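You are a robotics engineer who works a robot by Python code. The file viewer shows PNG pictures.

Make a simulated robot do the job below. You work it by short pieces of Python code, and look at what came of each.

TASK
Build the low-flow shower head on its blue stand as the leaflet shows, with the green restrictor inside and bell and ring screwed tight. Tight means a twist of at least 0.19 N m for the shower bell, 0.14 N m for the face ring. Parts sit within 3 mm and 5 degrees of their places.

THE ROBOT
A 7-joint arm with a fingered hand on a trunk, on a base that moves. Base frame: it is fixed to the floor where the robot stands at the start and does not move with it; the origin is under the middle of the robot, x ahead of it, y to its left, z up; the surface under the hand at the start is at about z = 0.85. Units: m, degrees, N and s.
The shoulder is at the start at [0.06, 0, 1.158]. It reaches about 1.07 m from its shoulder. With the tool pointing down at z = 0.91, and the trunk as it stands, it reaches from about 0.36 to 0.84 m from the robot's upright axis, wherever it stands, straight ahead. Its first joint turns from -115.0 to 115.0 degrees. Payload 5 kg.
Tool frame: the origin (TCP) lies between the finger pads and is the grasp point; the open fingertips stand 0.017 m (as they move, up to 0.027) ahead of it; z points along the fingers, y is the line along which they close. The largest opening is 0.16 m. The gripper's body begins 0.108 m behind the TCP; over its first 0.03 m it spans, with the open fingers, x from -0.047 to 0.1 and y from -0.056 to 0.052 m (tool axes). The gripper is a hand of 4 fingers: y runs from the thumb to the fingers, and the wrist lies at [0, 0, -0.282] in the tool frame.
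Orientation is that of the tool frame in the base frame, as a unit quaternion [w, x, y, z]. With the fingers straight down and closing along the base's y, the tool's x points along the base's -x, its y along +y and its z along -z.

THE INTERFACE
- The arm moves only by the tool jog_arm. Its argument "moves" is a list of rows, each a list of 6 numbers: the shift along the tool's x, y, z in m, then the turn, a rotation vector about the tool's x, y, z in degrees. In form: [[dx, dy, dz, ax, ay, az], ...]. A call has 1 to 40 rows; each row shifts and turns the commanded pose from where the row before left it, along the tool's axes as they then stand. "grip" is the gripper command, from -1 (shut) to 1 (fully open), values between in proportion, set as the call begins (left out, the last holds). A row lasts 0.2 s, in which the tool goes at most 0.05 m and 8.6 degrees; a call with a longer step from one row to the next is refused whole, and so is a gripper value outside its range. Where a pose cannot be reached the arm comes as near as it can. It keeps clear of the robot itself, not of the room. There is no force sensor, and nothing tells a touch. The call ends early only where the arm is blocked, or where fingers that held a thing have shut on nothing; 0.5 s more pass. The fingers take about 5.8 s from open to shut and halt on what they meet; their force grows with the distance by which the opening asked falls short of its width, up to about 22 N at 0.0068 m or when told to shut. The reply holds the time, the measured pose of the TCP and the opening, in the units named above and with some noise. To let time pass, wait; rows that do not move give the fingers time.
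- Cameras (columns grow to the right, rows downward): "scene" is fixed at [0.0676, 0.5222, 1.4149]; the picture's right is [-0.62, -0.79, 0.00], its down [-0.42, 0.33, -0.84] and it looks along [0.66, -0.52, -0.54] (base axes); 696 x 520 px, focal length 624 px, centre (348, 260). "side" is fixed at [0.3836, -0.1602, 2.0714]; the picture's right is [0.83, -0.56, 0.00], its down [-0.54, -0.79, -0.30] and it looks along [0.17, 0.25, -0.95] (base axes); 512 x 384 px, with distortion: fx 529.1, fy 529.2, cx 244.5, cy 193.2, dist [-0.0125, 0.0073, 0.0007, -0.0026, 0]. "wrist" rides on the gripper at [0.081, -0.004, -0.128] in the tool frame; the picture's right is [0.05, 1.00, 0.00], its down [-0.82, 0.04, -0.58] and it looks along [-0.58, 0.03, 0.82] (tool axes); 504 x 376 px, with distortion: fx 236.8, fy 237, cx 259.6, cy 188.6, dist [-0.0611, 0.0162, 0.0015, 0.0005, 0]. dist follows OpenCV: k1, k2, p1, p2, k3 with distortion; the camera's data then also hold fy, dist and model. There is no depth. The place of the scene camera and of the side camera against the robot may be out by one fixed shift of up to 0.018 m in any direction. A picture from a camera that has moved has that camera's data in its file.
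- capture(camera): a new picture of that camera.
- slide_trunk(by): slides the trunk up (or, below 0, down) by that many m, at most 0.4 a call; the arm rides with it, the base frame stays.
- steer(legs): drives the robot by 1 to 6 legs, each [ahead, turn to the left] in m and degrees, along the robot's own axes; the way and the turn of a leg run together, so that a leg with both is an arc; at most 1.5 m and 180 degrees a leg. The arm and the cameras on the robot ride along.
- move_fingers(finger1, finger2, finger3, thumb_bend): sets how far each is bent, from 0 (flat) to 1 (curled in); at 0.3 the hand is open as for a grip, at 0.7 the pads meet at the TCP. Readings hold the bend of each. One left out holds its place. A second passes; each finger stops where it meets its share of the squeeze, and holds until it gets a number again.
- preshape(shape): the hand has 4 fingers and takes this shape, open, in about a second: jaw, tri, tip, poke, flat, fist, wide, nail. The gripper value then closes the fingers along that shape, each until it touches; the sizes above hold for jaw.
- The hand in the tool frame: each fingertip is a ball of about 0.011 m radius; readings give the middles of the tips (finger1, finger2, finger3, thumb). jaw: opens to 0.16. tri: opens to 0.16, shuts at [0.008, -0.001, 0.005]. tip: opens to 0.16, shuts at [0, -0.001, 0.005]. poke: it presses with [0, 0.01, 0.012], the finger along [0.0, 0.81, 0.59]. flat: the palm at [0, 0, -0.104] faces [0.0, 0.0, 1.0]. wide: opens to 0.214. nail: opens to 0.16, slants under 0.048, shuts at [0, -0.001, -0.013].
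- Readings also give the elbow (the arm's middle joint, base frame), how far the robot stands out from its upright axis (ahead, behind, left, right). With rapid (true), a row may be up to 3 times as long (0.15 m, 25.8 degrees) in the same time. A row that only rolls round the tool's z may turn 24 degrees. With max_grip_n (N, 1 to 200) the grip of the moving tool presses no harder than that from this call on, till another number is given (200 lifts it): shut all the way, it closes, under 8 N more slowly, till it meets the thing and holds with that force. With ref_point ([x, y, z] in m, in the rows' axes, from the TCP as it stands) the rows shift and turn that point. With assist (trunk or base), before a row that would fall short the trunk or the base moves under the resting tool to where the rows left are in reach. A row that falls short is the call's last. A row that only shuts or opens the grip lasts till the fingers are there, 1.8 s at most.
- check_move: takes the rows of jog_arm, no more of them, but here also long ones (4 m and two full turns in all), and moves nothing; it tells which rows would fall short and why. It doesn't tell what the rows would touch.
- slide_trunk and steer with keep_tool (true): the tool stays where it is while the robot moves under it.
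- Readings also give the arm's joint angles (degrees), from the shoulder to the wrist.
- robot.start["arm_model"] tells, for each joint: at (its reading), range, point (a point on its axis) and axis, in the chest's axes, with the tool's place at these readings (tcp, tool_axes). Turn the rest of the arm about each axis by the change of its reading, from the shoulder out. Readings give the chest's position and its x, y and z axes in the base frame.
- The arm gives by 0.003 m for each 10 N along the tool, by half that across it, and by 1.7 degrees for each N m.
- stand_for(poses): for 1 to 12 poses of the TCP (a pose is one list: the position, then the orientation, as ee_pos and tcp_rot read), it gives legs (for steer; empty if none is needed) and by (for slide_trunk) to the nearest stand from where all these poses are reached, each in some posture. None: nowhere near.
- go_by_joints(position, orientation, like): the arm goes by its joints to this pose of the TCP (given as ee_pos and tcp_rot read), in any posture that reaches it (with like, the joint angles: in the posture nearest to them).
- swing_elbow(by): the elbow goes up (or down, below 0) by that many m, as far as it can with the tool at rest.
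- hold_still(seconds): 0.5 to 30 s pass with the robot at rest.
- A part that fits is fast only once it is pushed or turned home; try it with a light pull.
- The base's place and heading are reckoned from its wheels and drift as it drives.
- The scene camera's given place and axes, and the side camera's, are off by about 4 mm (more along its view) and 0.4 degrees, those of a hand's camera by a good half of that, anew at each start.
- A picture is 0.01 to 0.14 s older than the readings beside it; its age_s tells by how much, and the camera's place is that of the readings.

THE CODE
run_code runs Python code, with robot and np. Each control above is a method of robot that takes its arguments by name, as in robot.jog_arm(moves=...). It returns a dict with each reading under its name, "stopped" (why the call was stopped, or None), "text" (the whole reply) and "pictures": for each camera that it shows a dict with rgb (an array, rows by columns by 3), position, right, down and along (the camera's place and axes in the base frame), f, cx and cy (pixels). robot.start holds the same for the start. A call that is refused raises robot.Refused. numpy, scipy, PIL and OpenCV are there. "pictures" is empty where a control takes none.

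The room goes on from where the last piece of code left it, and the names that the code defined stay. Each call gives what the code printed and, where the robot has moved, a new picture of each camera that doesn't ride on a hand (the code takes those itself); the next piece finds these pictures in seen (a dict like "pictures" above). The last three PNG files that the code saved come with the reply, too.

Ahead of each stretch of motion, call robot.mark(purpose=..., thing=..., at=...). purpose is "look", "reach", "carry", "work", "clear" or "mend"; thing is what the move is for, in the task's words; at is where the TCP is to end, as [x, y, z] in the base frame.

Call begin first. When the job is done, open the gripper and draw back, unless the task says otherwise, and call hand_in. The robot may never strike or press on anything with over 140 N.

Request:
begin()

```text
The code runs in /workdir/runs/start0.
t: 0.0
ee_pos: [0.5444, -0.0086, 1.1083]
tcp_rot: [0.0, 0.0, 1.0, 0.001]
width: 0.1601
shape: jaw
bend: [0.3, 0.3, 0.3, 0.3]
fingertips: [[0.0299, 0.0909, 0.0071], [0.0, 0.0902, 0.007], [-0.0297, 0.0902, 0.0076], [0.0003, -0.0923, 0.0047]]
joint angles: [6.0, 11.5, 5.5, 105.0, -22.2, 74.9, -111.0]
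elbow: [0.1764, -0.008, 1.5319]
trunk travel left (down, up): [-0.767, 0.223]
robot x, y, heading: [0.0004, -0.0038, 0.3]
stands out: [0.604, 0.302, 0.345, 0.345]
chest position: [0.0002, 0.0004, 1.1575]
chest axes: [[1.0, 0.0, 0.0], [0.0, 1.0, -0.0001], [0.0, 0.0001, 1.0]]
at 0 s; pictures: scene, side
```

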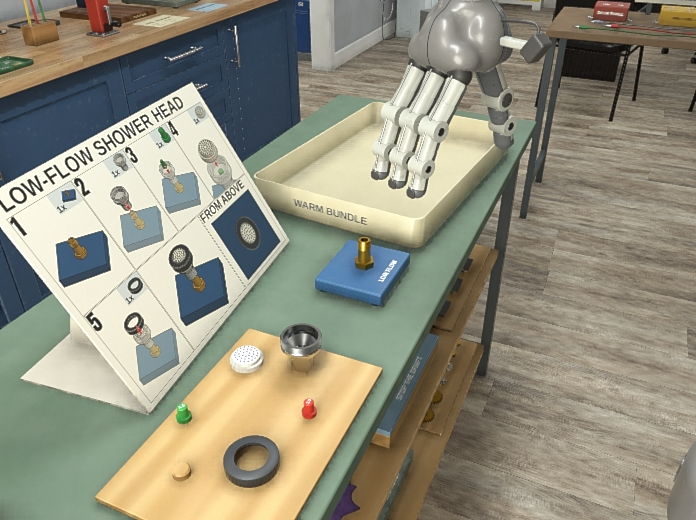

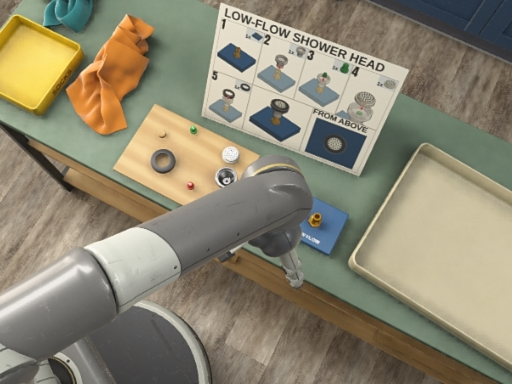

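```python
from PIL import Image
import cv2
print(robot.start.keys())
print(robot.start['arm_model'])
P=robot.start['pictures']
for k,v in P.items():
    print(k,{a:b for a,b in v.items() if a!='rgb'})
def crop(img,box,s,name):
    im=Image.fromarray(img).crop(box); im=im.resize((int(im.width*s),int(im.height*s)),Image.LANCZOS); im.save(name)
crop(P['scene']['rgb'],(0,70,300,420),3.5,'a.png')
crop(P['side']['rgb'],(190,0,420,190),5,'b.png')
w=robot.capture(camera='wrist')
print(w['text'])
crop(w['pictures']['wrist']['rgb'],(0,0,504,376),2,'c.png')
print({a:b for a,b in w['pictures']['wrist'].items() if a!='rgb'})
```

```text
dict_keys(['stopped', 'text', 't', 'ee_pos', 'tcp_rot', 'width', 'shape', 'bend', 'fingertips', 'joint angles', 'elbow', 'trunk travel left (down, up)', 'robot x, y, heading', 'stands out', 'chest position', 'chest axes', 'pictures', 'arm_model'])
{'at': [5.95, 11.46, 5.49, 105.01, -22.19, 74.93, -111.0], 'range': [[-112.0, 112.0], [-18.0, 155.0], [-147.0, 147.0], [2.0, 147.0], [-164.0, 164.0], [-164.0, 164.0], [-172.0, 172.0]], 'point': [[0.06, -0.0001, -0.0999], [0.0599, -0.0001, 0.0001], [0.0829, -0.0025, 0.1138], [0.1752, -0.0083, 0.3714], [0.3054, -0.0092, 0.3509], [0.5448, -0.0093, 0.2319], [0.5448, -0.0093, 0.1619]], 'axis': [[0.0, 0.0001, -1.0], [0.1037, 0.9946, 0.0001], [0.1976, -0.0207, 0.9801], [0.0099, 0.9998, 0.0191], [0.8956, -0.0004, -0.4449], [0.3104, 0.8084, -0.5001], [0.0002, 0.0001, -1.0]], 'slides': [False, False, False, False, False, False, False], 'tcp': [0.5449, -0.0093, -0.0498], 'tool_axes': [[-1.0, 0.0001, -0.0002], [0.0001, 1.0, 0.0001], [0.0002, 0.0001, -1.0]]}
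scene {'position': array([0.0676, 0.5222, 1.4149]), 'right': array([-0.6175, -0.7865,  0.    ]), 'down': array([-0.4224,  0.3316, -0.8436]), 'along': array([ 0.6635, -0.521 , -0.537 ]), 'f': 623.8, 'cx': 348.0, 'cy': 260.0, 'age_s': 0.05}
wrist {'position': array([ 0.4644, -0.0141,  1.2358]), 'right': array([-5.200e-02,  9.987e-01,  1.000e-04]), 'down': array([0.8163, 0.0423, 0.576 ]), 'along': array([ 0.5752,  0.03  , -0.8174]), 'f': 236.8, 'cx': 259.6, 'cy': 188.6, 'fy': 237.0, 'dist': array([-0.0611,  0.0162,  0.0015,  0.0005,  0.    ]), 'model': 'radial', 'age_s': 0.036}
side {'position': array([ 0.3836, -0.1602,  2.0714]), 'right': array([ 0.8254, -0.5645,  0.    ]), 'down': array([-0.5376, -0.7861, -0.3049]), 'along': array([ 0.1721,  0.2516, -0.9524]), 'f': 529.1, 'cx': 244.5, 'cy': 193.2, 'fy': 529.2, 'dist': array([-0.0125,  0.0073,  0.0007, -0.0026,  0.    ]), 'model': 'radial', 'age_s': 0.047}
taken
{'position': array([ 0.4644, -0.0141,  1.2358]), 'right': array([-5.200e-02,  9.987e-01,  1.000e-04]), 'down': array([0.8163, 0.0423, 0.576 ]), 'along': array([ 0.5752,  0.03  , -0.8174]), 'f': 236.8, 'cx': 259.6, 'cy': 188.6, 'fy': 237.0, 'dist': array([-0.0611,  0.0162,  0.0015,  0.0005,  0.    ]), 'model': 'radial', 'age_s': 0.036}
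at 0 s; pictures: a.png, b.png, c.png
```

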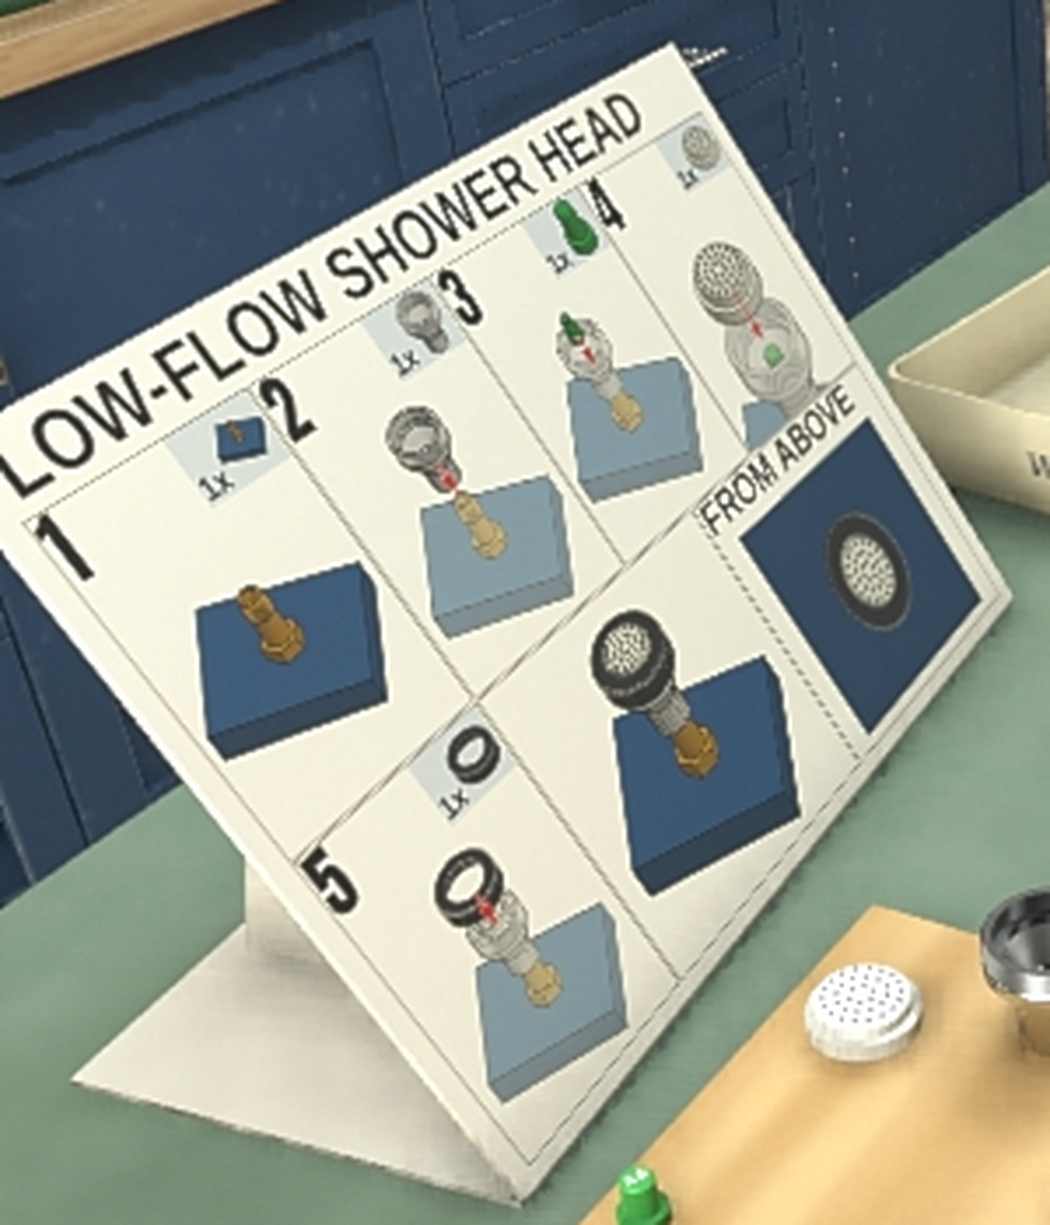

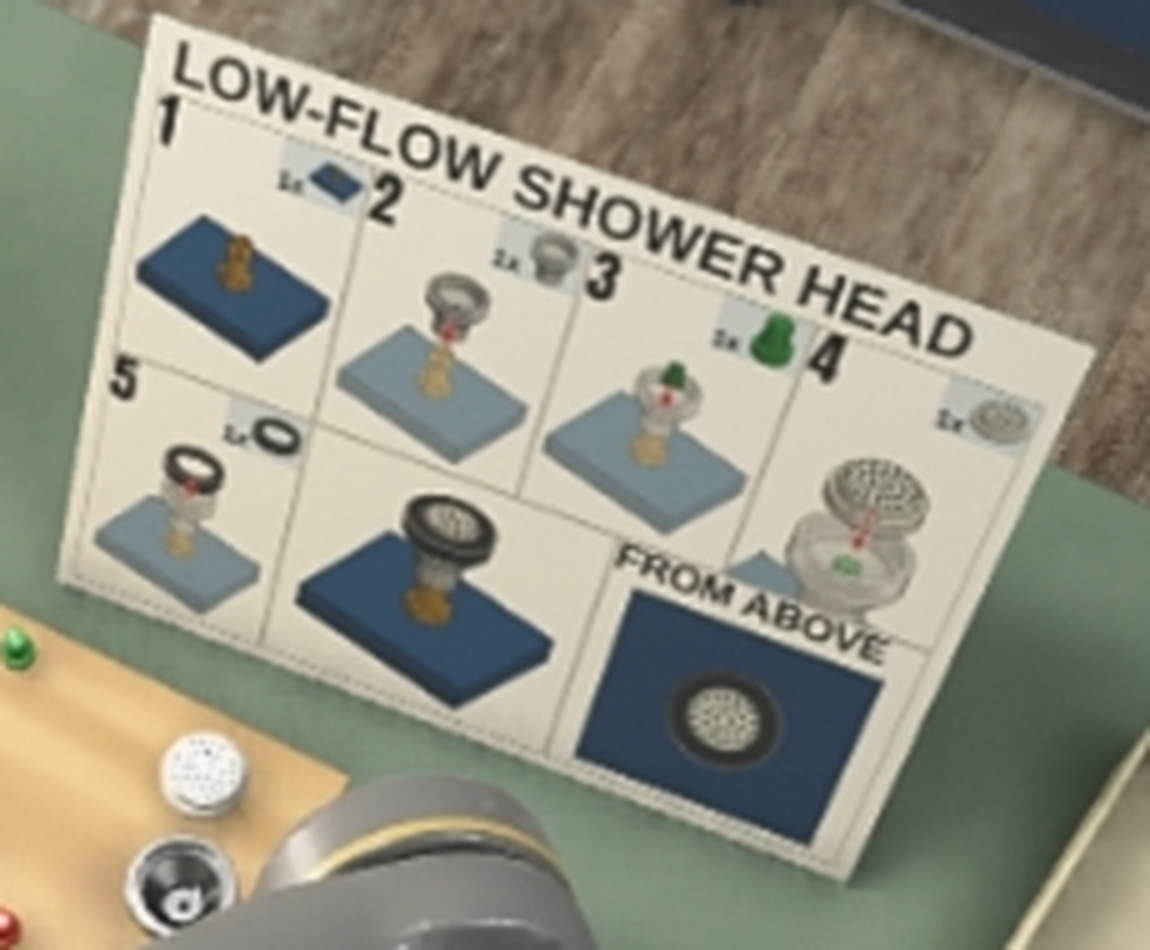

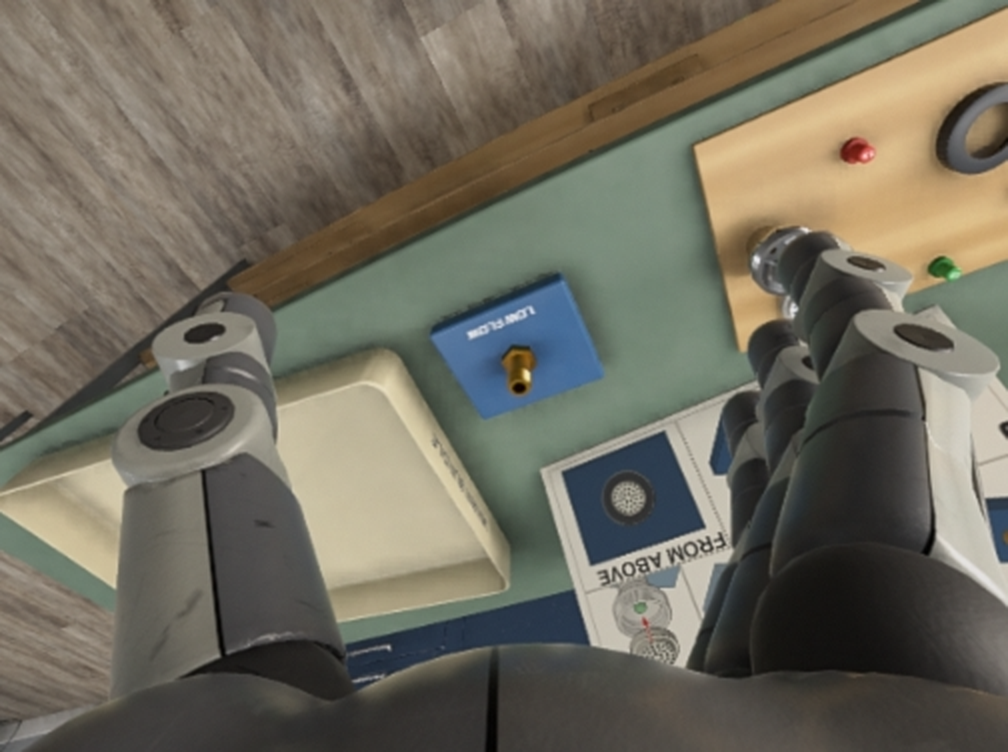

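```python
def avg(cam,n=8):
    L=[robot.capture(camera=cam)['pictures'][cam] for _ in range(n)]
    d=dict(L[0]); d['rgb']=np.clip(np.mean([l['rgb'].astype(float) for l in L],0)+.5,0,255).astype(np.uint8)
    for k in ('position','right','down','along'): d[k]=np.mean([l[k] for l in L],0)
    return d
S0=avg('scene');D0=avg('side');W0=avg('wrist')
from PIL import ImageDraw
def crop(img,box,s,name,grid=10):
    im=Image.fromarray(img).crop(box); im=im.resize((int(im.width*s),int(im.height*s)),Image.BICUBIC)
    if grid:
        d=ImageDraw.Draw(im)
        for u in range((box[0]//grid+1)*grid,box[2],grid):
            x=(u+.5-box[0])*s; d.line([(x,0),(x,8)],fill=(255,0,0)); d.text((x+2,8),str(u),fill=(255,0,0))
        for v in range((box[1]//grid+1)*grid,box[3],grid):
            y=(v+.5-box[1])*s; d.line([(0,y),(8,y)],fill=(255,0,0)); d.text((10,y-5),str(v),fill=(255,0,0))
    if name: im.save(name)
    return im
crop(S0['rgb'],(160,310,340,500),6,'a.png')
crop(S0['rgb'],(305,220,425,320),9,'b.png')
crop(D0['rgb'],(135,110,255,205),9,'c.png')
```

```text
at 0 s; pictures: a.png, b.png, c.png
```

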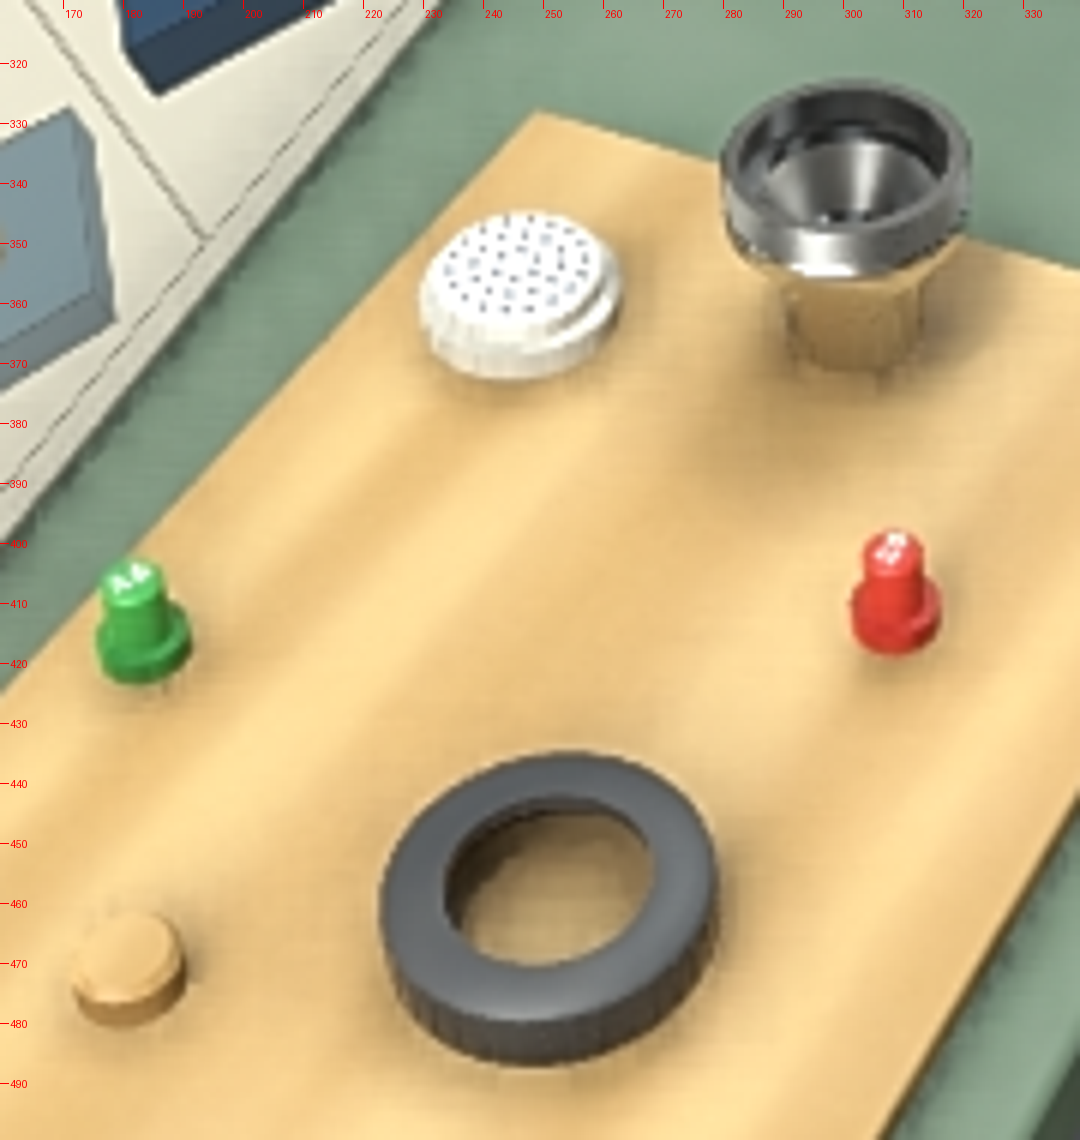

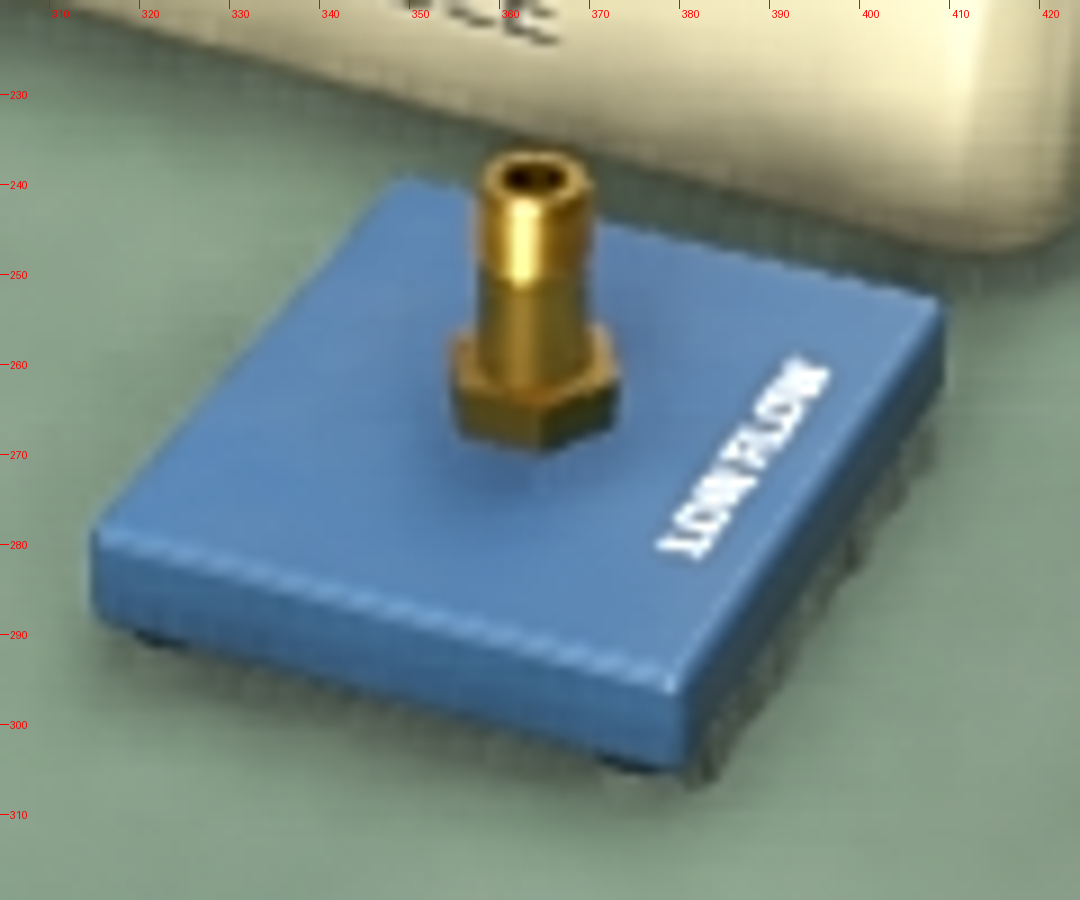

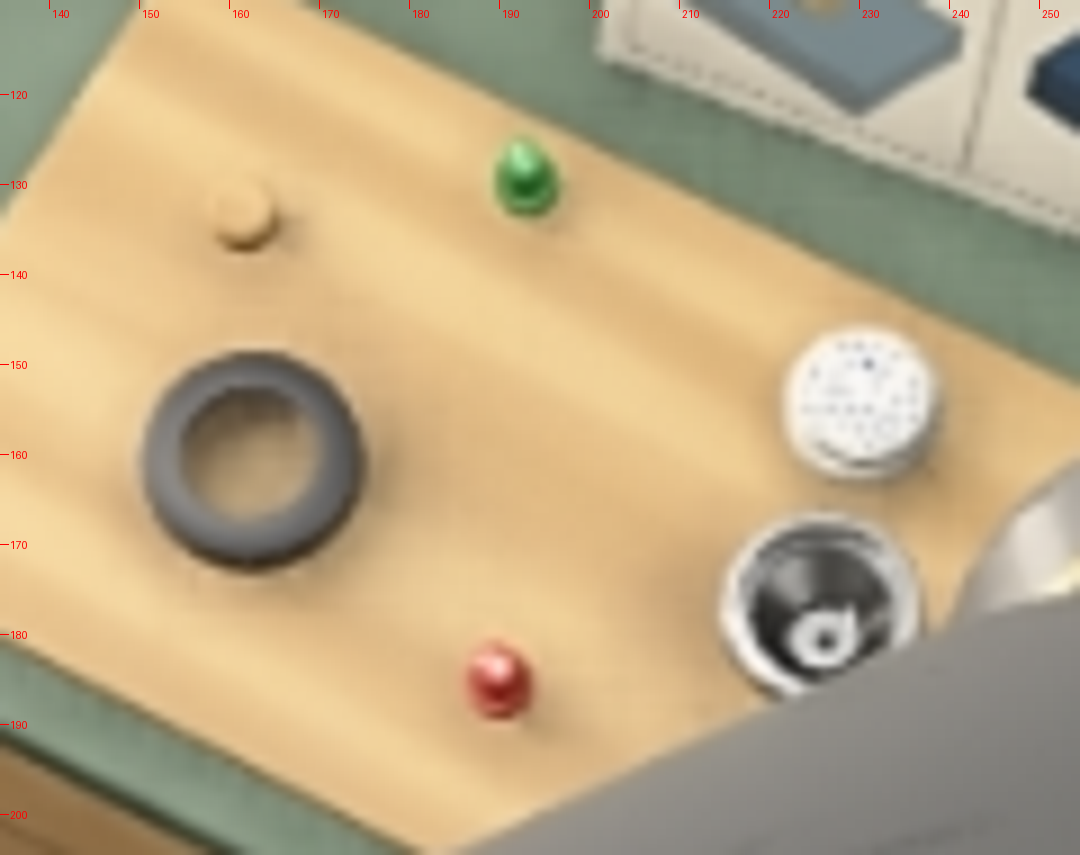

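```python
crop(W0['rgb'],(200,120,320,220),9,'a.png')
crop(W0['rgb'],(335,30,504,190),6.5,'b.png')
crop(D0['rgb'],(275,185,365,295),9,'c.png')
```

```text
at 0 s; pictures: a.png, b.png, c.png
```

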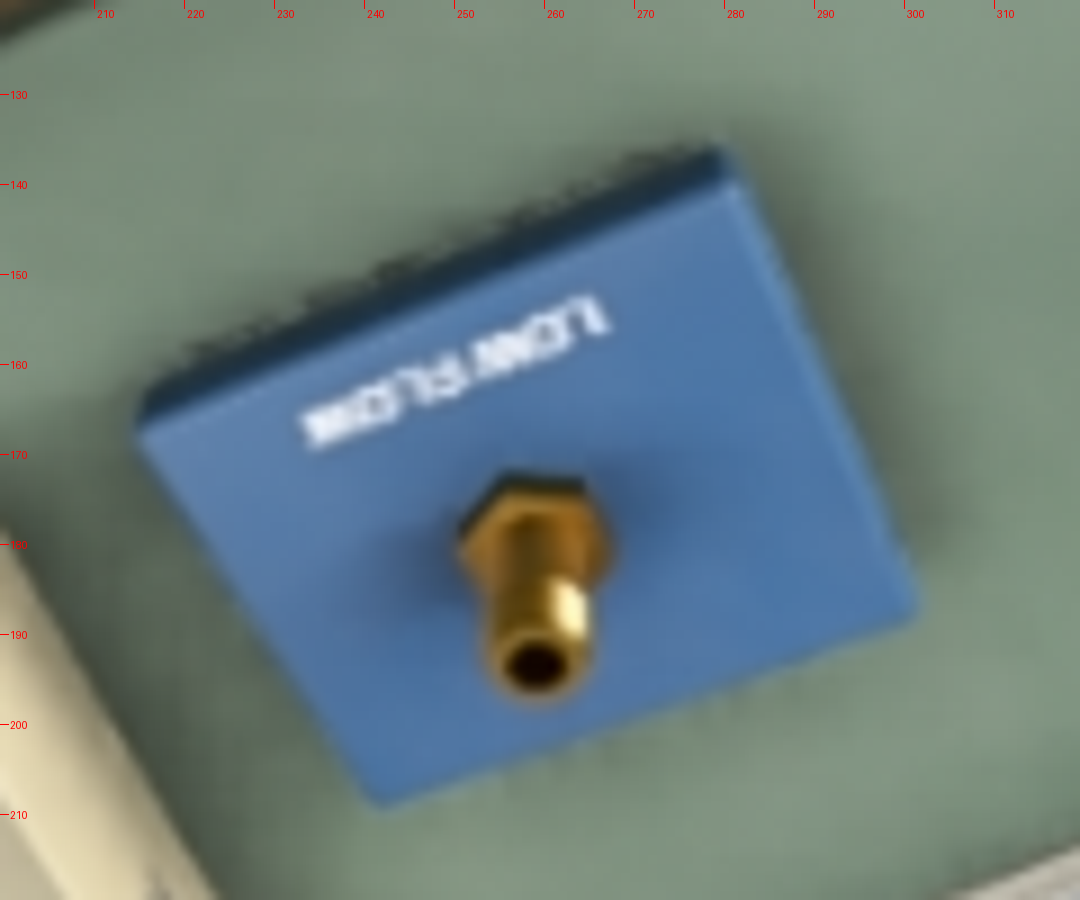

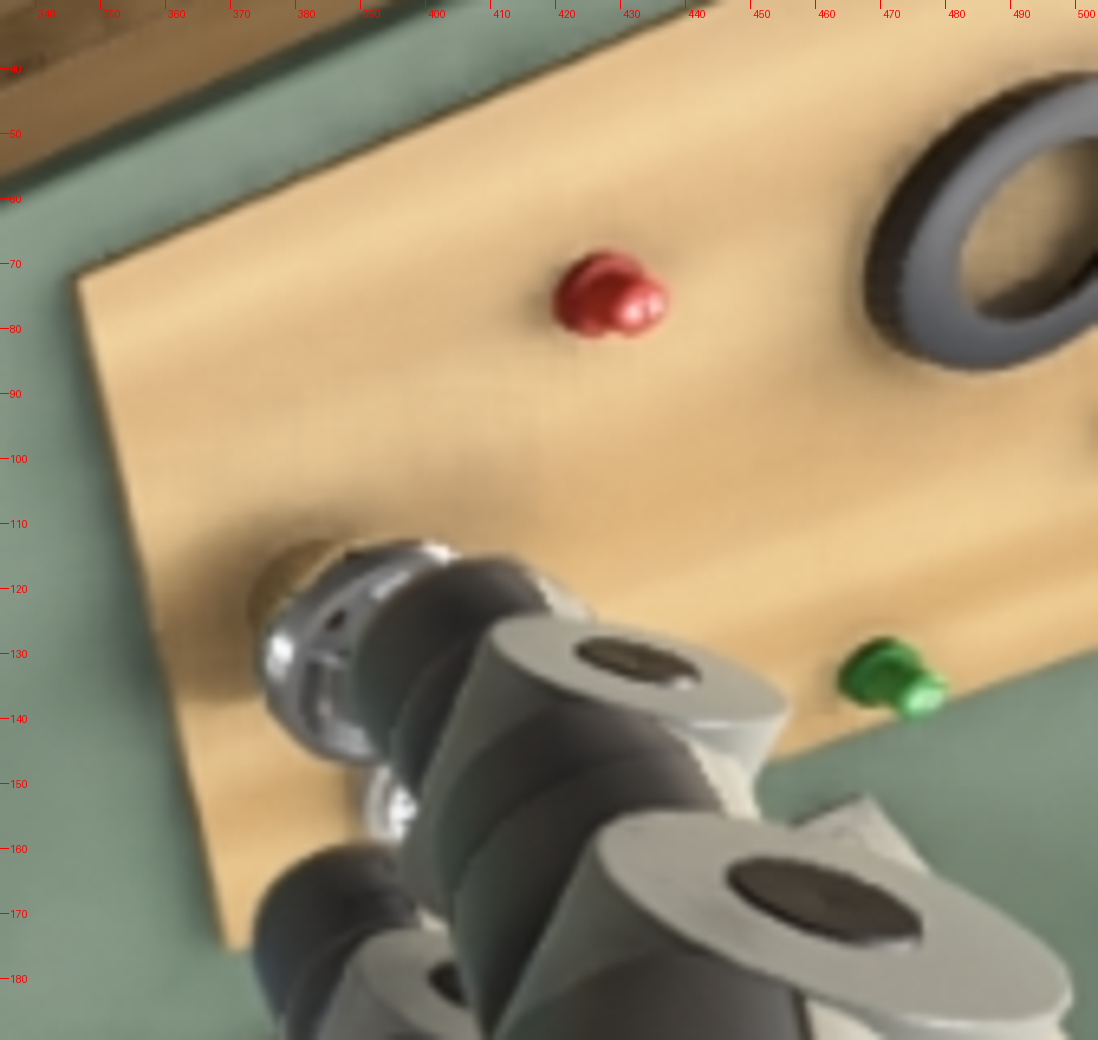

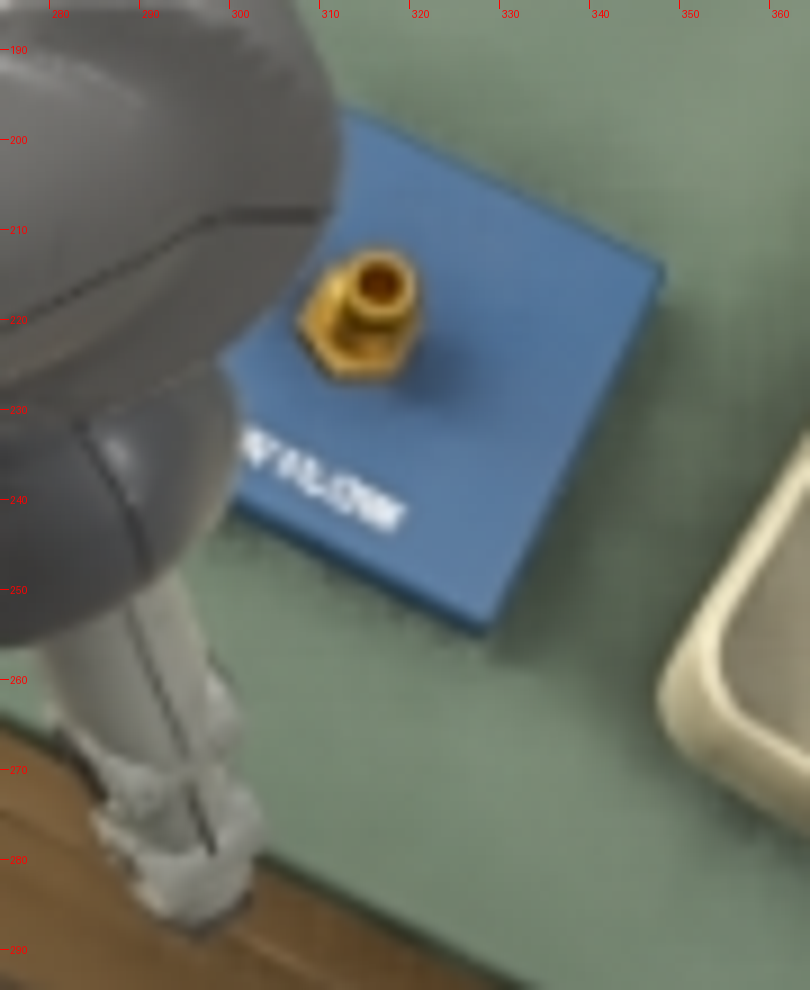

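```python
def rect(img,pts,name,W=1400,H=1000):
    M=cv2.getPerspectiveTransform(np.float32(pts),np.float32([[0,0],[W,0],[W,H],[0,H]]))
    Image.fromarray(cv2.warpPerspective(img,M,(W,H),flags=cv2.INTER_CUBIC)).save(name)
rect(S0['rgb'],[[-22,199],[192,82],[290,240],[149,413]],'a.png')
rect(D0['rgb'],[[220.5,2.5],[409,69],[359,176],[201,116]],'b.png')
crop(S0['rgb'],(355,60,535,210),6,'c.png')
```

```text
at 0 s; pictures: a.png, b.png, c.png
```

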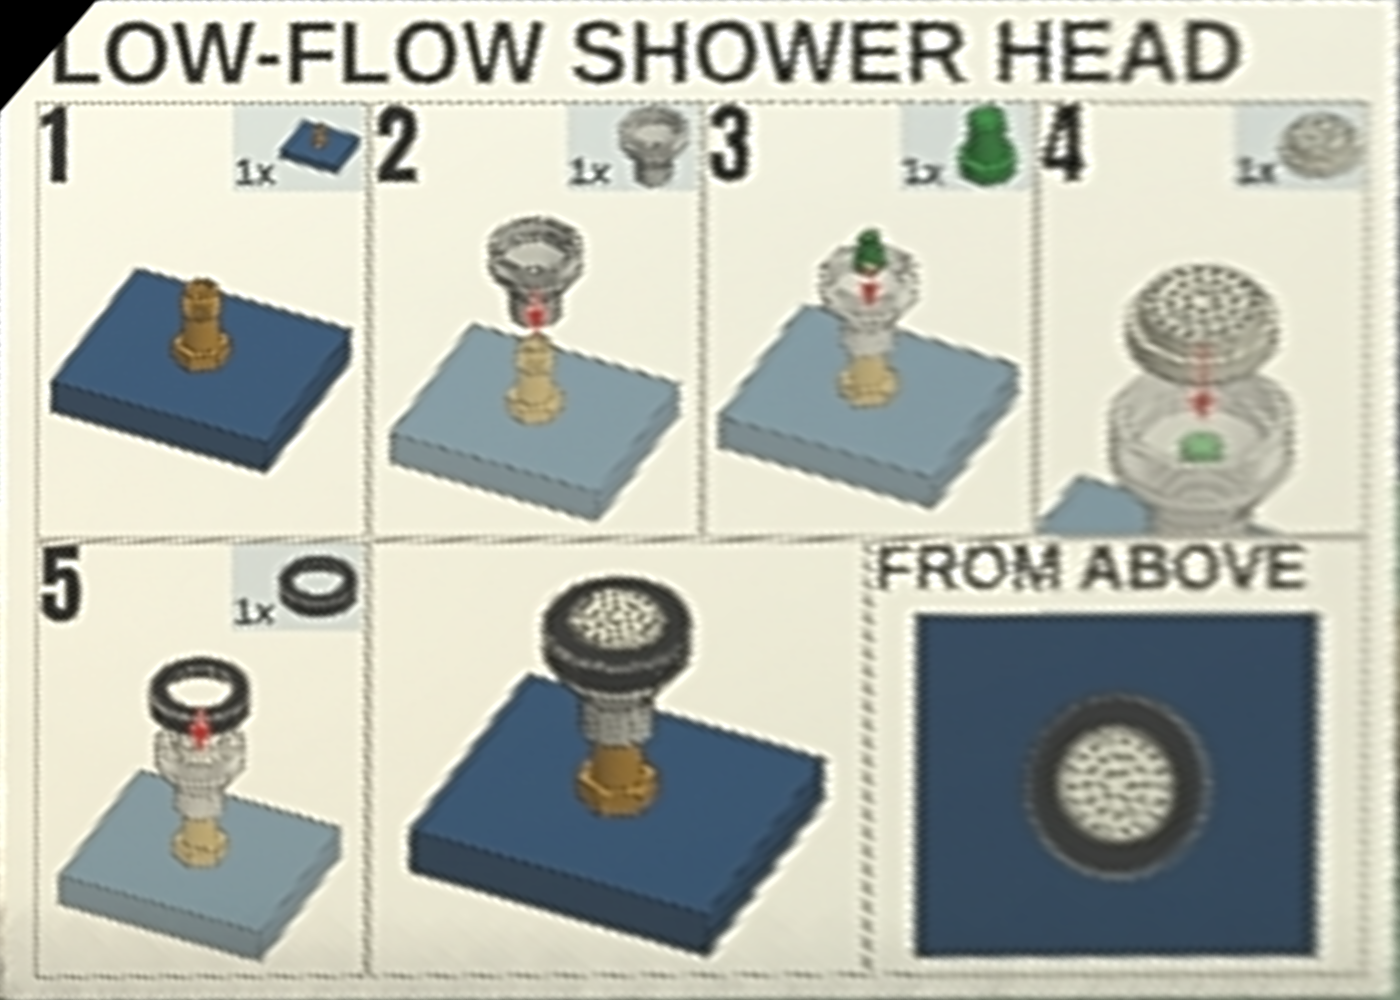

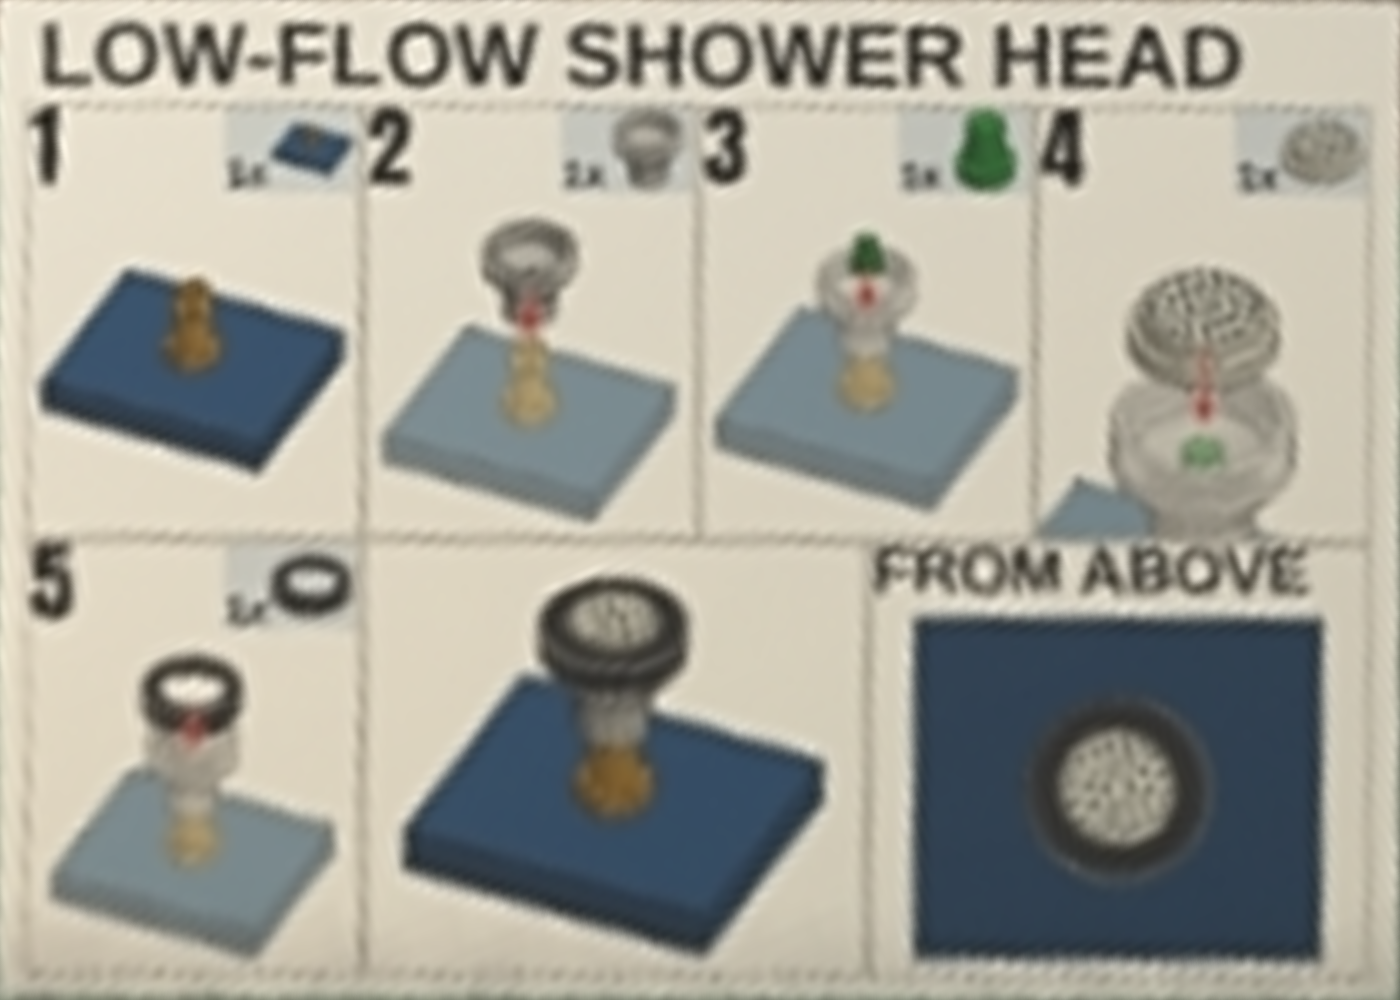

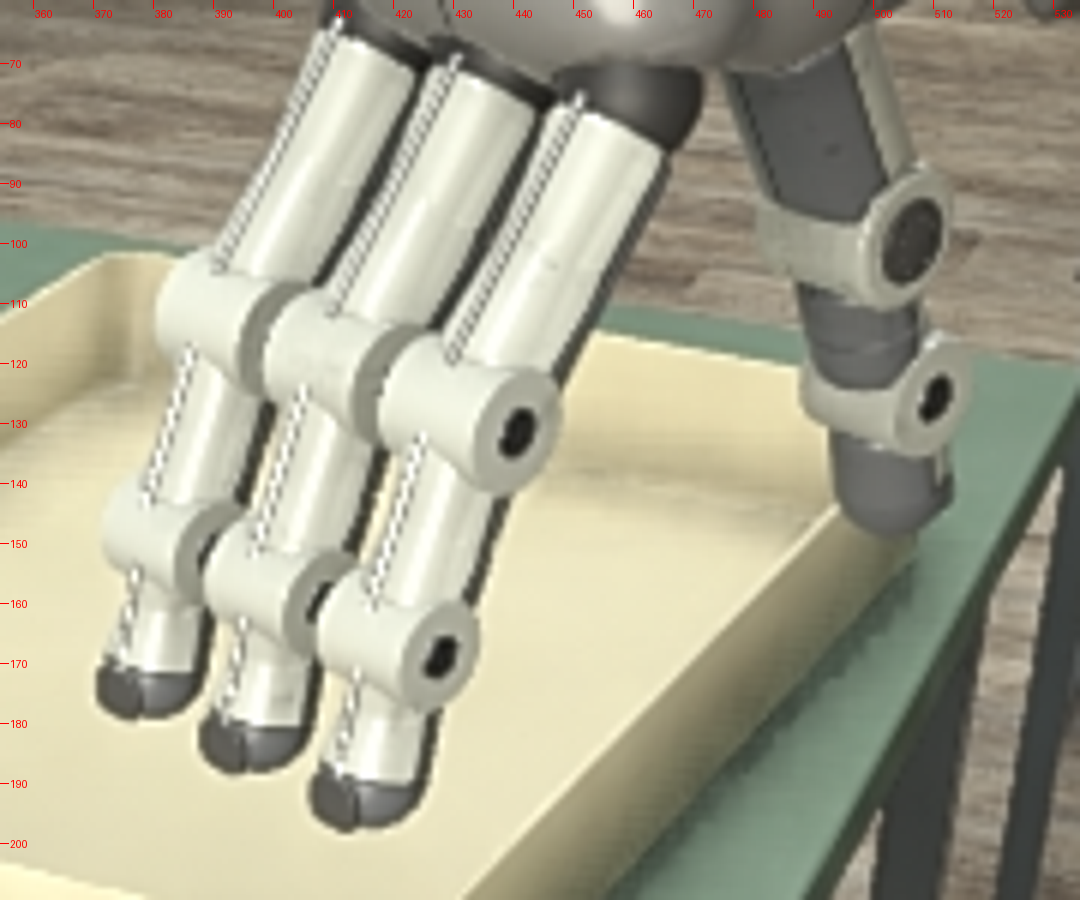

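```python
from scipy.spatial.transform import Rotation as Rot
from scipy.optimize import least_squares
np.set_printoptions(precision=4,suppress=True,linewidth=160)
def q2R(q): return Rot.from_quat([q[1],q[2],q[3],q[0]]).as_matrix()
def camR(c):
    R=np.array([c['right'],c['down'],c['along']]).T
    u,s,vt=np.linalg.svd(R); return u@vt
def mk(c,dp=np.zeros(3),dr=np.zeros(3),shift=np.zeros(3)):
    R=camR(c)
    return dict(p=np.array(c['position'])+R@dp+shift,R=R@Rot.from_rotvec(dr).as_matrix(),K=np.array([[c['f'],0,c['cx']],[0,c.get('fy',c['f']),c['cy']],[0,0,1.]]),d=np.array(c.get('dist',np.zeros(5)),float))
def proj(C,X):
    X=np.atleast_2d(X); Y=(X-C['p'])@C['R']; x=Y[:,0]/Y[:,2]; y=Y[:,1]/Y[:,2]
    k1,k2,p1,p2,k3=C['d']; r2=x*x+y*y; f=1+k1*r2+k2*r2**2+k3*r2**3
    xd=x*f+2*p1*x*y+p2*(r2+2*x*x); yd=y*f+p1*(r2+2*y*y)+2*p2*x*y
    return np.stack([C['K'][0,0]*xd+C['K'][0,2],C['K'][1,1]*yd+C['K'][1,2]],1)
def ray(C,uv):
    n=cv2.undistortPointsIter(np.array([[uv]],float),C['K'],C['d'],None,None,(3,50,1e-10))[0,0]
    v=C['R']@np.array([n[0],n[1],1]); return v/np.linalg.norm(v)
def atz(C,uv,z):
    r=ray(C,uv); return C['p']+r*(z-C['p'][2])/r[2]
def tri(L):
    A=np.zeros((3,3));b=np.zeros(3)
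    for C,uv in L:
        r=ray(C,uv);M=np.eye(3)-np.outer(r,r);A+=M;b+=M@C['p']
    return np.linalg.solve(A,b)
views={'S':S0,'D':D0,'W0':W0}
obs={'nip':{'S':(363.8,239.2),'D':(316.7,216.1),'W0':(259.2,193.3)},
'A':{'S':(349.5,238.6),'D':(348.6,214.3),'W0':(241.5,209.7)},
'B':{'S':(409.5,252.8),'D':(328.6,253.9),'W0':(214.3,167.5)},
'C':{'S':(379.8,295.9),'W0':(281.4,139.5)},
'Dd':{'S':(314.7,278.6),'W0':(301.9,187.8)},
'red':{'S':(308.2,400.7),'D':(189.7,183.4),'W0':(433,76.9)},
'green':{'S':(181,405.8),'D':(192.4,126.7),'W0':(476.5,136.7)},
'ring':{'S':(251,456.3),'D':(162.2,159.8)},
'plate':{'S':(245.8,353.7),'D':(230.1,153.2)},
'bell':{'S':(300.5,336.7),'D':(225.6,177.1)},
'peg':{'S':(180.8,469),'D':(161.5,132.6)},
'bc1':{'S':(249.2,327.8),'W0':(369.6,175.7)},
'bc2':{'S':(382,368.5),'W0':(346.3,73.0)}}
st=robot.start
R0=q2R(st['tcp_rot']);p0=np.array(st['ee_pos'])
known=[('S',p0+R0@np.array(t),uv,1.5) for t,uv in zip(st['fingertips'],[(415.5,189.0),(396.8,179.8),(379.2,171),(502.8,140.3)])]
known.append(('D',p0+R0@np.array(st['fingertips'][3]),(296.3,282.6),1.5))
def cams(x):
    out={}
    for k,v in views.items():
        if k[0]=='S': out[k]=mk(v,x[0:3],x[3:6],x[18:21])
        elif k[0]=='D': out[k]=mk(v,x[6:9],x[9:12],x[18:21])
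        else: out[k]=mk(v,x[12:15],x[15:18])
    return out
sig=np.r_[[.003,.003,.006],[np.radians(.3)]*3,[.003,.003,.006],[np.radians(.3)]*3,[.0017,.0017,.003],[np.radians(.18)]*3,[.008]*3]
def ba(verbose=True):
    global X,CC,PT
    names=list(obs); C=cams(np.zeros(21))
    x0=np.r_[np.zeros(21),np.concatenate([tri([(C[k],uv) for k,uv in obs[n].items()]) for n in names])]
    def res(x):
        C=cams(x); r=[x[:21]/sig]
        for i,n in enumerate(names):
            for k,uv in obs[n].items(): r.append((proj(C[k],x[21+3*i:24+3*i])[0]-uv)/.5)
        for k,Xk,uv,s in known: r.append((proj(C[k],Xk)[0]-uv)/s)
        return np.concatenate(r)
    s=least_squares(res,x0,x_scale=.001); X=s.x[:21];CC=cams(X)
    cov=np.linalg.inv(s.jac.T@s.jac); sd=np.sqrt(np.diag(cov))
    PT={n:s.x[21+3*i:24+3*i] for i,n in enumerate(names)}
    if verbose:
        print('cost',s.cost,'x/sig',X/sig)
        for i,n in enumerate(names): print(n,PT[n],sd[21+3*i:24+3*i],{k:np.round(proj(CC[k],PT[n])[0]-uv,1).tolist() for k,uv in obs[n].items()})
        print([np.round(proj(CC[k],Xk)[0]-uv,1).tolist() for k,Xk,uv,s_ in known])
ba()
```

```text
cost 5.16583801227582 x/sig [-0.1977  0.2187  0.1596 -0.4673  0.3728  0.1398  0.1776  0.0748  0.3171 -0.962   0.5504 -0.3483  0.8485  0.6584 -0.3252 -0.4906  0.8175  0.232   0.5769
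  0.1794 -1.0698]
nip [0.6975 0.0002 0.9212] [0.0022 0.0015 0.0025] {'S': [0.2, 0.1], 'D': [0.2, -0.0], 'W0': [0.2, 0.1]}
A [ 0.7733 -0.0317  0.8755] [0.0028 0.0017 0.0031] {'S': [-0.1, -0.0], 'D': [-0.1, 0.0], 'W0': [-0.1, -0.0]}
B [ 0.6789 -0.0802  0.8752] [0.0022 0.0018 0.0029] {'S': [0.1, 0.0], 'D': [0.1, 0.1], 'W0': [0.2, 0.1]}
C [0.6209 0.0326 0.8733] [0.0019 0.0016 0.0027] {'S': [0.0, 0.0], 'W0': [0.0, 0.0]}
Dd [0.7153 0.0812 0.8737] [0.0025 0.0017 0.0029] {'S': [-0.0, -0.0], 'W0': [-0.0, -0.0]}
red [0.5085 0.2385 0.8805] [0.0017 0.0019 0.0026] {'S': [0.1, 0.0], 'D': [-0.1, -0.1], 'W0': [-0.0, 0.1]}
green [0.5924 0.3571 0.8799] [0.0021 0.0025 0.0029] {'S': [0.1, 0.1], 'D': [0.1, 0.1], 'W0': [0.1, 0.2]}
ring [0.487  0.3284 0.8719] [0.0021 0.0023 0.0033] {'S': [-0.0, -0.0], 'D': [-0.0, 0.1]}
plate [0.6308 0.2502 0.8741] [0.0023 0.0021 0.0029] {'S': [-0.0, -0.0], 'D': [-0.0, 0.0]}
bell [0.5832 0.1964 0.9055] [0.002  0.0019 0.0025] {'S': [0.1, 0.0], 'D': [0.0, -0.2]}
peg [0.5235 0.3927 0.8654] [0.0024 0.0027 0.0036] {'S': [-0.1, -0.0], 'D': [-0.0, 0.2]}
bc1 [0.6911 0.2109 0.8586] [0.0024 0.002  0.003 ] {'S': [0.0, 0.0], 'W0': [0.0, 0.1]}
bc2 [0.5155 0.1195 0.8579] [0.0017 0.0016 0.0026] {'S': [-0.3, -0.1], 'W0': [-0.2, -0.3]}
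[[-1.0, -0.2], [-0.0, -0.4], [0.4, 0.2], [0.1, -0.1], [-0.7, -1.6]]
at 0 s; pictures: none, as the robot has not moved
```

```python
r=robot.capture(camera='wrist'); print({k:v for k,v in r.items() if k!='pictures'})
for i in range(4):
    c=robot.capture(camera='wrist')['pictures']['wrist']; print(c['position'],c['right'],c['along'])
level=[['A','B','C','Dd'],['red','green'],['bc1','bc2']]
def ba(verbose=True):
    global X,CC,PT
    names=list(obs); C=cams(np.zeros(21)); ix={n:21+3*i for i,n in enumerate(names)}
    x0=np.r_[np.zeros(21),np.concatenate([tri([(C[k],uv) for k,uv in obs[n].items()]) for n in names])]
    def res(x):
        C=cams(x); r=[x[:21]/sig]
        for i,n in enumerate(names):
            for k,uv in obs[n].items(): r.append((proj(C[k],x[21+3*i:24+3*i])[0]-uv)/.4)
        for k,Xk,uv,s in known: r.append((proj(C[k],Xk)[0]-uv)/s)
        for g in level:
            z=np.array([x[ix[n]+2] for n in g]); r.append((z-z.mean())/.0002)
        return np.concatenate(r)
    s=least_squares(res,x0,x_scale=.001); X=s.x[:21];CC=cams(X)
    cov=np.linalg.inv(s.jac.T@s.jac); sd=np.sqrt(np.diag(cov))
    PT={n:s.x[21+3*i:24+3*i] for i,n in enumerate(names)}
    if verbose:
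        print('cost',s.cost,'x/sig',X/sig)
        for i,n in enumerate(names): print(n,PT[n],sd[21+3*i:24+3*i],{k:np.round(proj(CC[k],PT[n])[0]-uv,1).tolist() for k,uv in obs[n].items()})
        print([np.round(proj(CC[k],Xk)[0]-uv,1).tolist() for k,Xk,uv,s_ in known])
ba()
for s_,d_ in zip([[192,82],[290,240],[149,413]],[[409,69],[359,176],[201,116]]): print('leaflet',tri([(CC['S'],s_),(CC['D'],d_)]))
def circ(c,r,R=np.eye(3),n=90,a0=0,a1=360):
    t=np.radians(np.linspace(a0,a1,n)); return np.array(c)+r*(np.outer(np.cos(t),R[:,0])+np.outer(np.sin(t),R[:,1]))
def over(img,C,curves,box,s,name=None,col=(255,0,255)):
    im=crop(img,box,s,None); d=ImageDraw.Draw(im)
    for cv in curves:
        uv=(proj(C,cv)+.5-np.array(box[:2]))*s
        for p in uv: d.ellipse([p[0]-1,p[1]-1,p[0]+.5,p[1]+.5],fill=col)
    if name: im.save(name)
    return im
def rev(top,prof,R=np.eye(3)): return [circ(np.array(top)+R[:,2]*dz,r,R,n=int(20+r*2000)) for r,dz in prof]
prof={'bell':[(.0265,0),(.0215,0),(.0265,-.010),(.015,-.047),(.009,-.028)],'plate':[(.018,0),(.021,-.004),(.021,-.011)],'green':[(.0057,0),(.0088,-.014),(.0088,-.02)],'ring':[(.0187,0),(.030,-.001),(.030,-.014)],'nip':[(.0098,-.001),(.0098,-.016),(.0055,0)]}
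prof['red']=prof['green']
cur=sum([rev(PT[n],prof[n]) for n in prof],[])
over(S0['rgb'],CC['S'],cur,(160,310,340,500),7,'a.png');over(D0['rgb'],CC['D'],cur,(135,110,255,205),9,'b.png');over(S0['rgb'],CC['S'],cur,(335,225,395,285),12,'c.png')
```

```text
{'stopped': None, 'text': 'taken', 'taken': ''}
[ 0.4644 -0.0141  1.2358] [-0.052   0.9987  0.0001] [ 0.5752  0.03   -0.8174]
[ 0.4644 -0.0141  1.2358] [-0.052   0.9987  0.0001] [ 0.5752  0.03   -0.8174]
[ 0.4644 -0.0141  1.2358] [-0.052   0.9987  0.0001] [ 0.5752  0.03   -0.8174]
[ 0.4644 -0.0141  1.2358] [-0.052   0.9987  0.0001] [ 0.5752  0.03   -0.8174]
cost 7.160494767757482 x/sig [-0.1078  0.1579  0.3406 -0.9896  0.1582  0.2417  0.1018 -0.0167  0.1943 -0.9945  0.4864 -0.426   0.8995  0.635  -0.5129 -0.4109  0.9025  0.4976  0.5936
  0.0762 -0.8324]
nip [0.6979 0.0002 0.9205] [0.002  0.0015 0.0022] {'S': [0.2, 0.1], 'D': [0.1, -0.1], 'W0': [0.1, 0.1]}
A [ 0.7744 -0.0319  0.8737] [0.0025 0.0016 0.0024] {'S': [-0.2, 0.1], 'D': [0.0, 0.1], 'W0': [-0.2, -0.1]}
B [ 0.6796 -0.0804  0.8737] [0.002  0.0017 0.0024] {'S': [0.1, 0.1], 'D': [0.1, 0.1], 'W0': [0.1, 0.1]}
C [0.6205 0.0331 0.8737] [0.0018 0.0015 0.0024] {'S': [0.1, -0.1], 'W0': [0.2, 0.0]}
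Dd [0.7151 0.0816 0.8737] [0.0022 0.0016 0.0024] {'S': [-0.0, -0.1], 'W0': [0.0, -0.1]}
red [0.5082 0.2387 0.8809] [0.0017 0.0018 0.0023] {'S': [0.1, 0.2], 'D': [-0.1, -0.1], 'W0': [-0.2, 0.1]}
green [0.592  0.3573 0.8809] [0.002  0.0025 0.0024] {'S': [0.1, -0.0], 'D': [0.0, 0.1], 'W0': [0.2, 0.2]}
ring [0.4866 0.3286 0.8728] [0.0019 0.0023 0.0028] {'S': [-0.0, -0.0], 'D': [-0.0, 0.0]}
plate [0.6307 0.2504 0.8743] [0.0021 0.002  0.0025] {'S': [-0.0, -0.0], 'D': [-0.0, 0.1]}
bell [0.5831 0.1966 0.9057] [0.0018 0.0018 0.0022] {'S': [0.1, 0.0], 'D': [0.1, -0.2]}
peg [0.523  0.3929 0.8664] [0.0022 0.0026 0.003 ] {'S': [-0.1, -0.0], 'D': [-0.0, 0.2]}
bc1 [0.691  0.2112 0.8585] [0.0022 0.0019 0.0024] {'S': [-0.0, 0.1], 'W0': [-0.1, 0.0]}
bc2 [0.5152 0.12   0.8585] [0.0016 0.0015 0.0024] {'S': [-0.2, -0.2], 'W0': [-0.1, -0.3]}
[[-1.0, -0.1], [-0.1, -0.4], [0.4, 0.2], [0.3, -0.4], [-0.9, -1.8]]
leaflet [0.9863 0.115  1.114 ]
leaflet [0.8597 0.0316 0.8551]
leaflet [0.6312 0.3831 0.8531]
at 0 s; pictures: a.png, b.png, c.png
```

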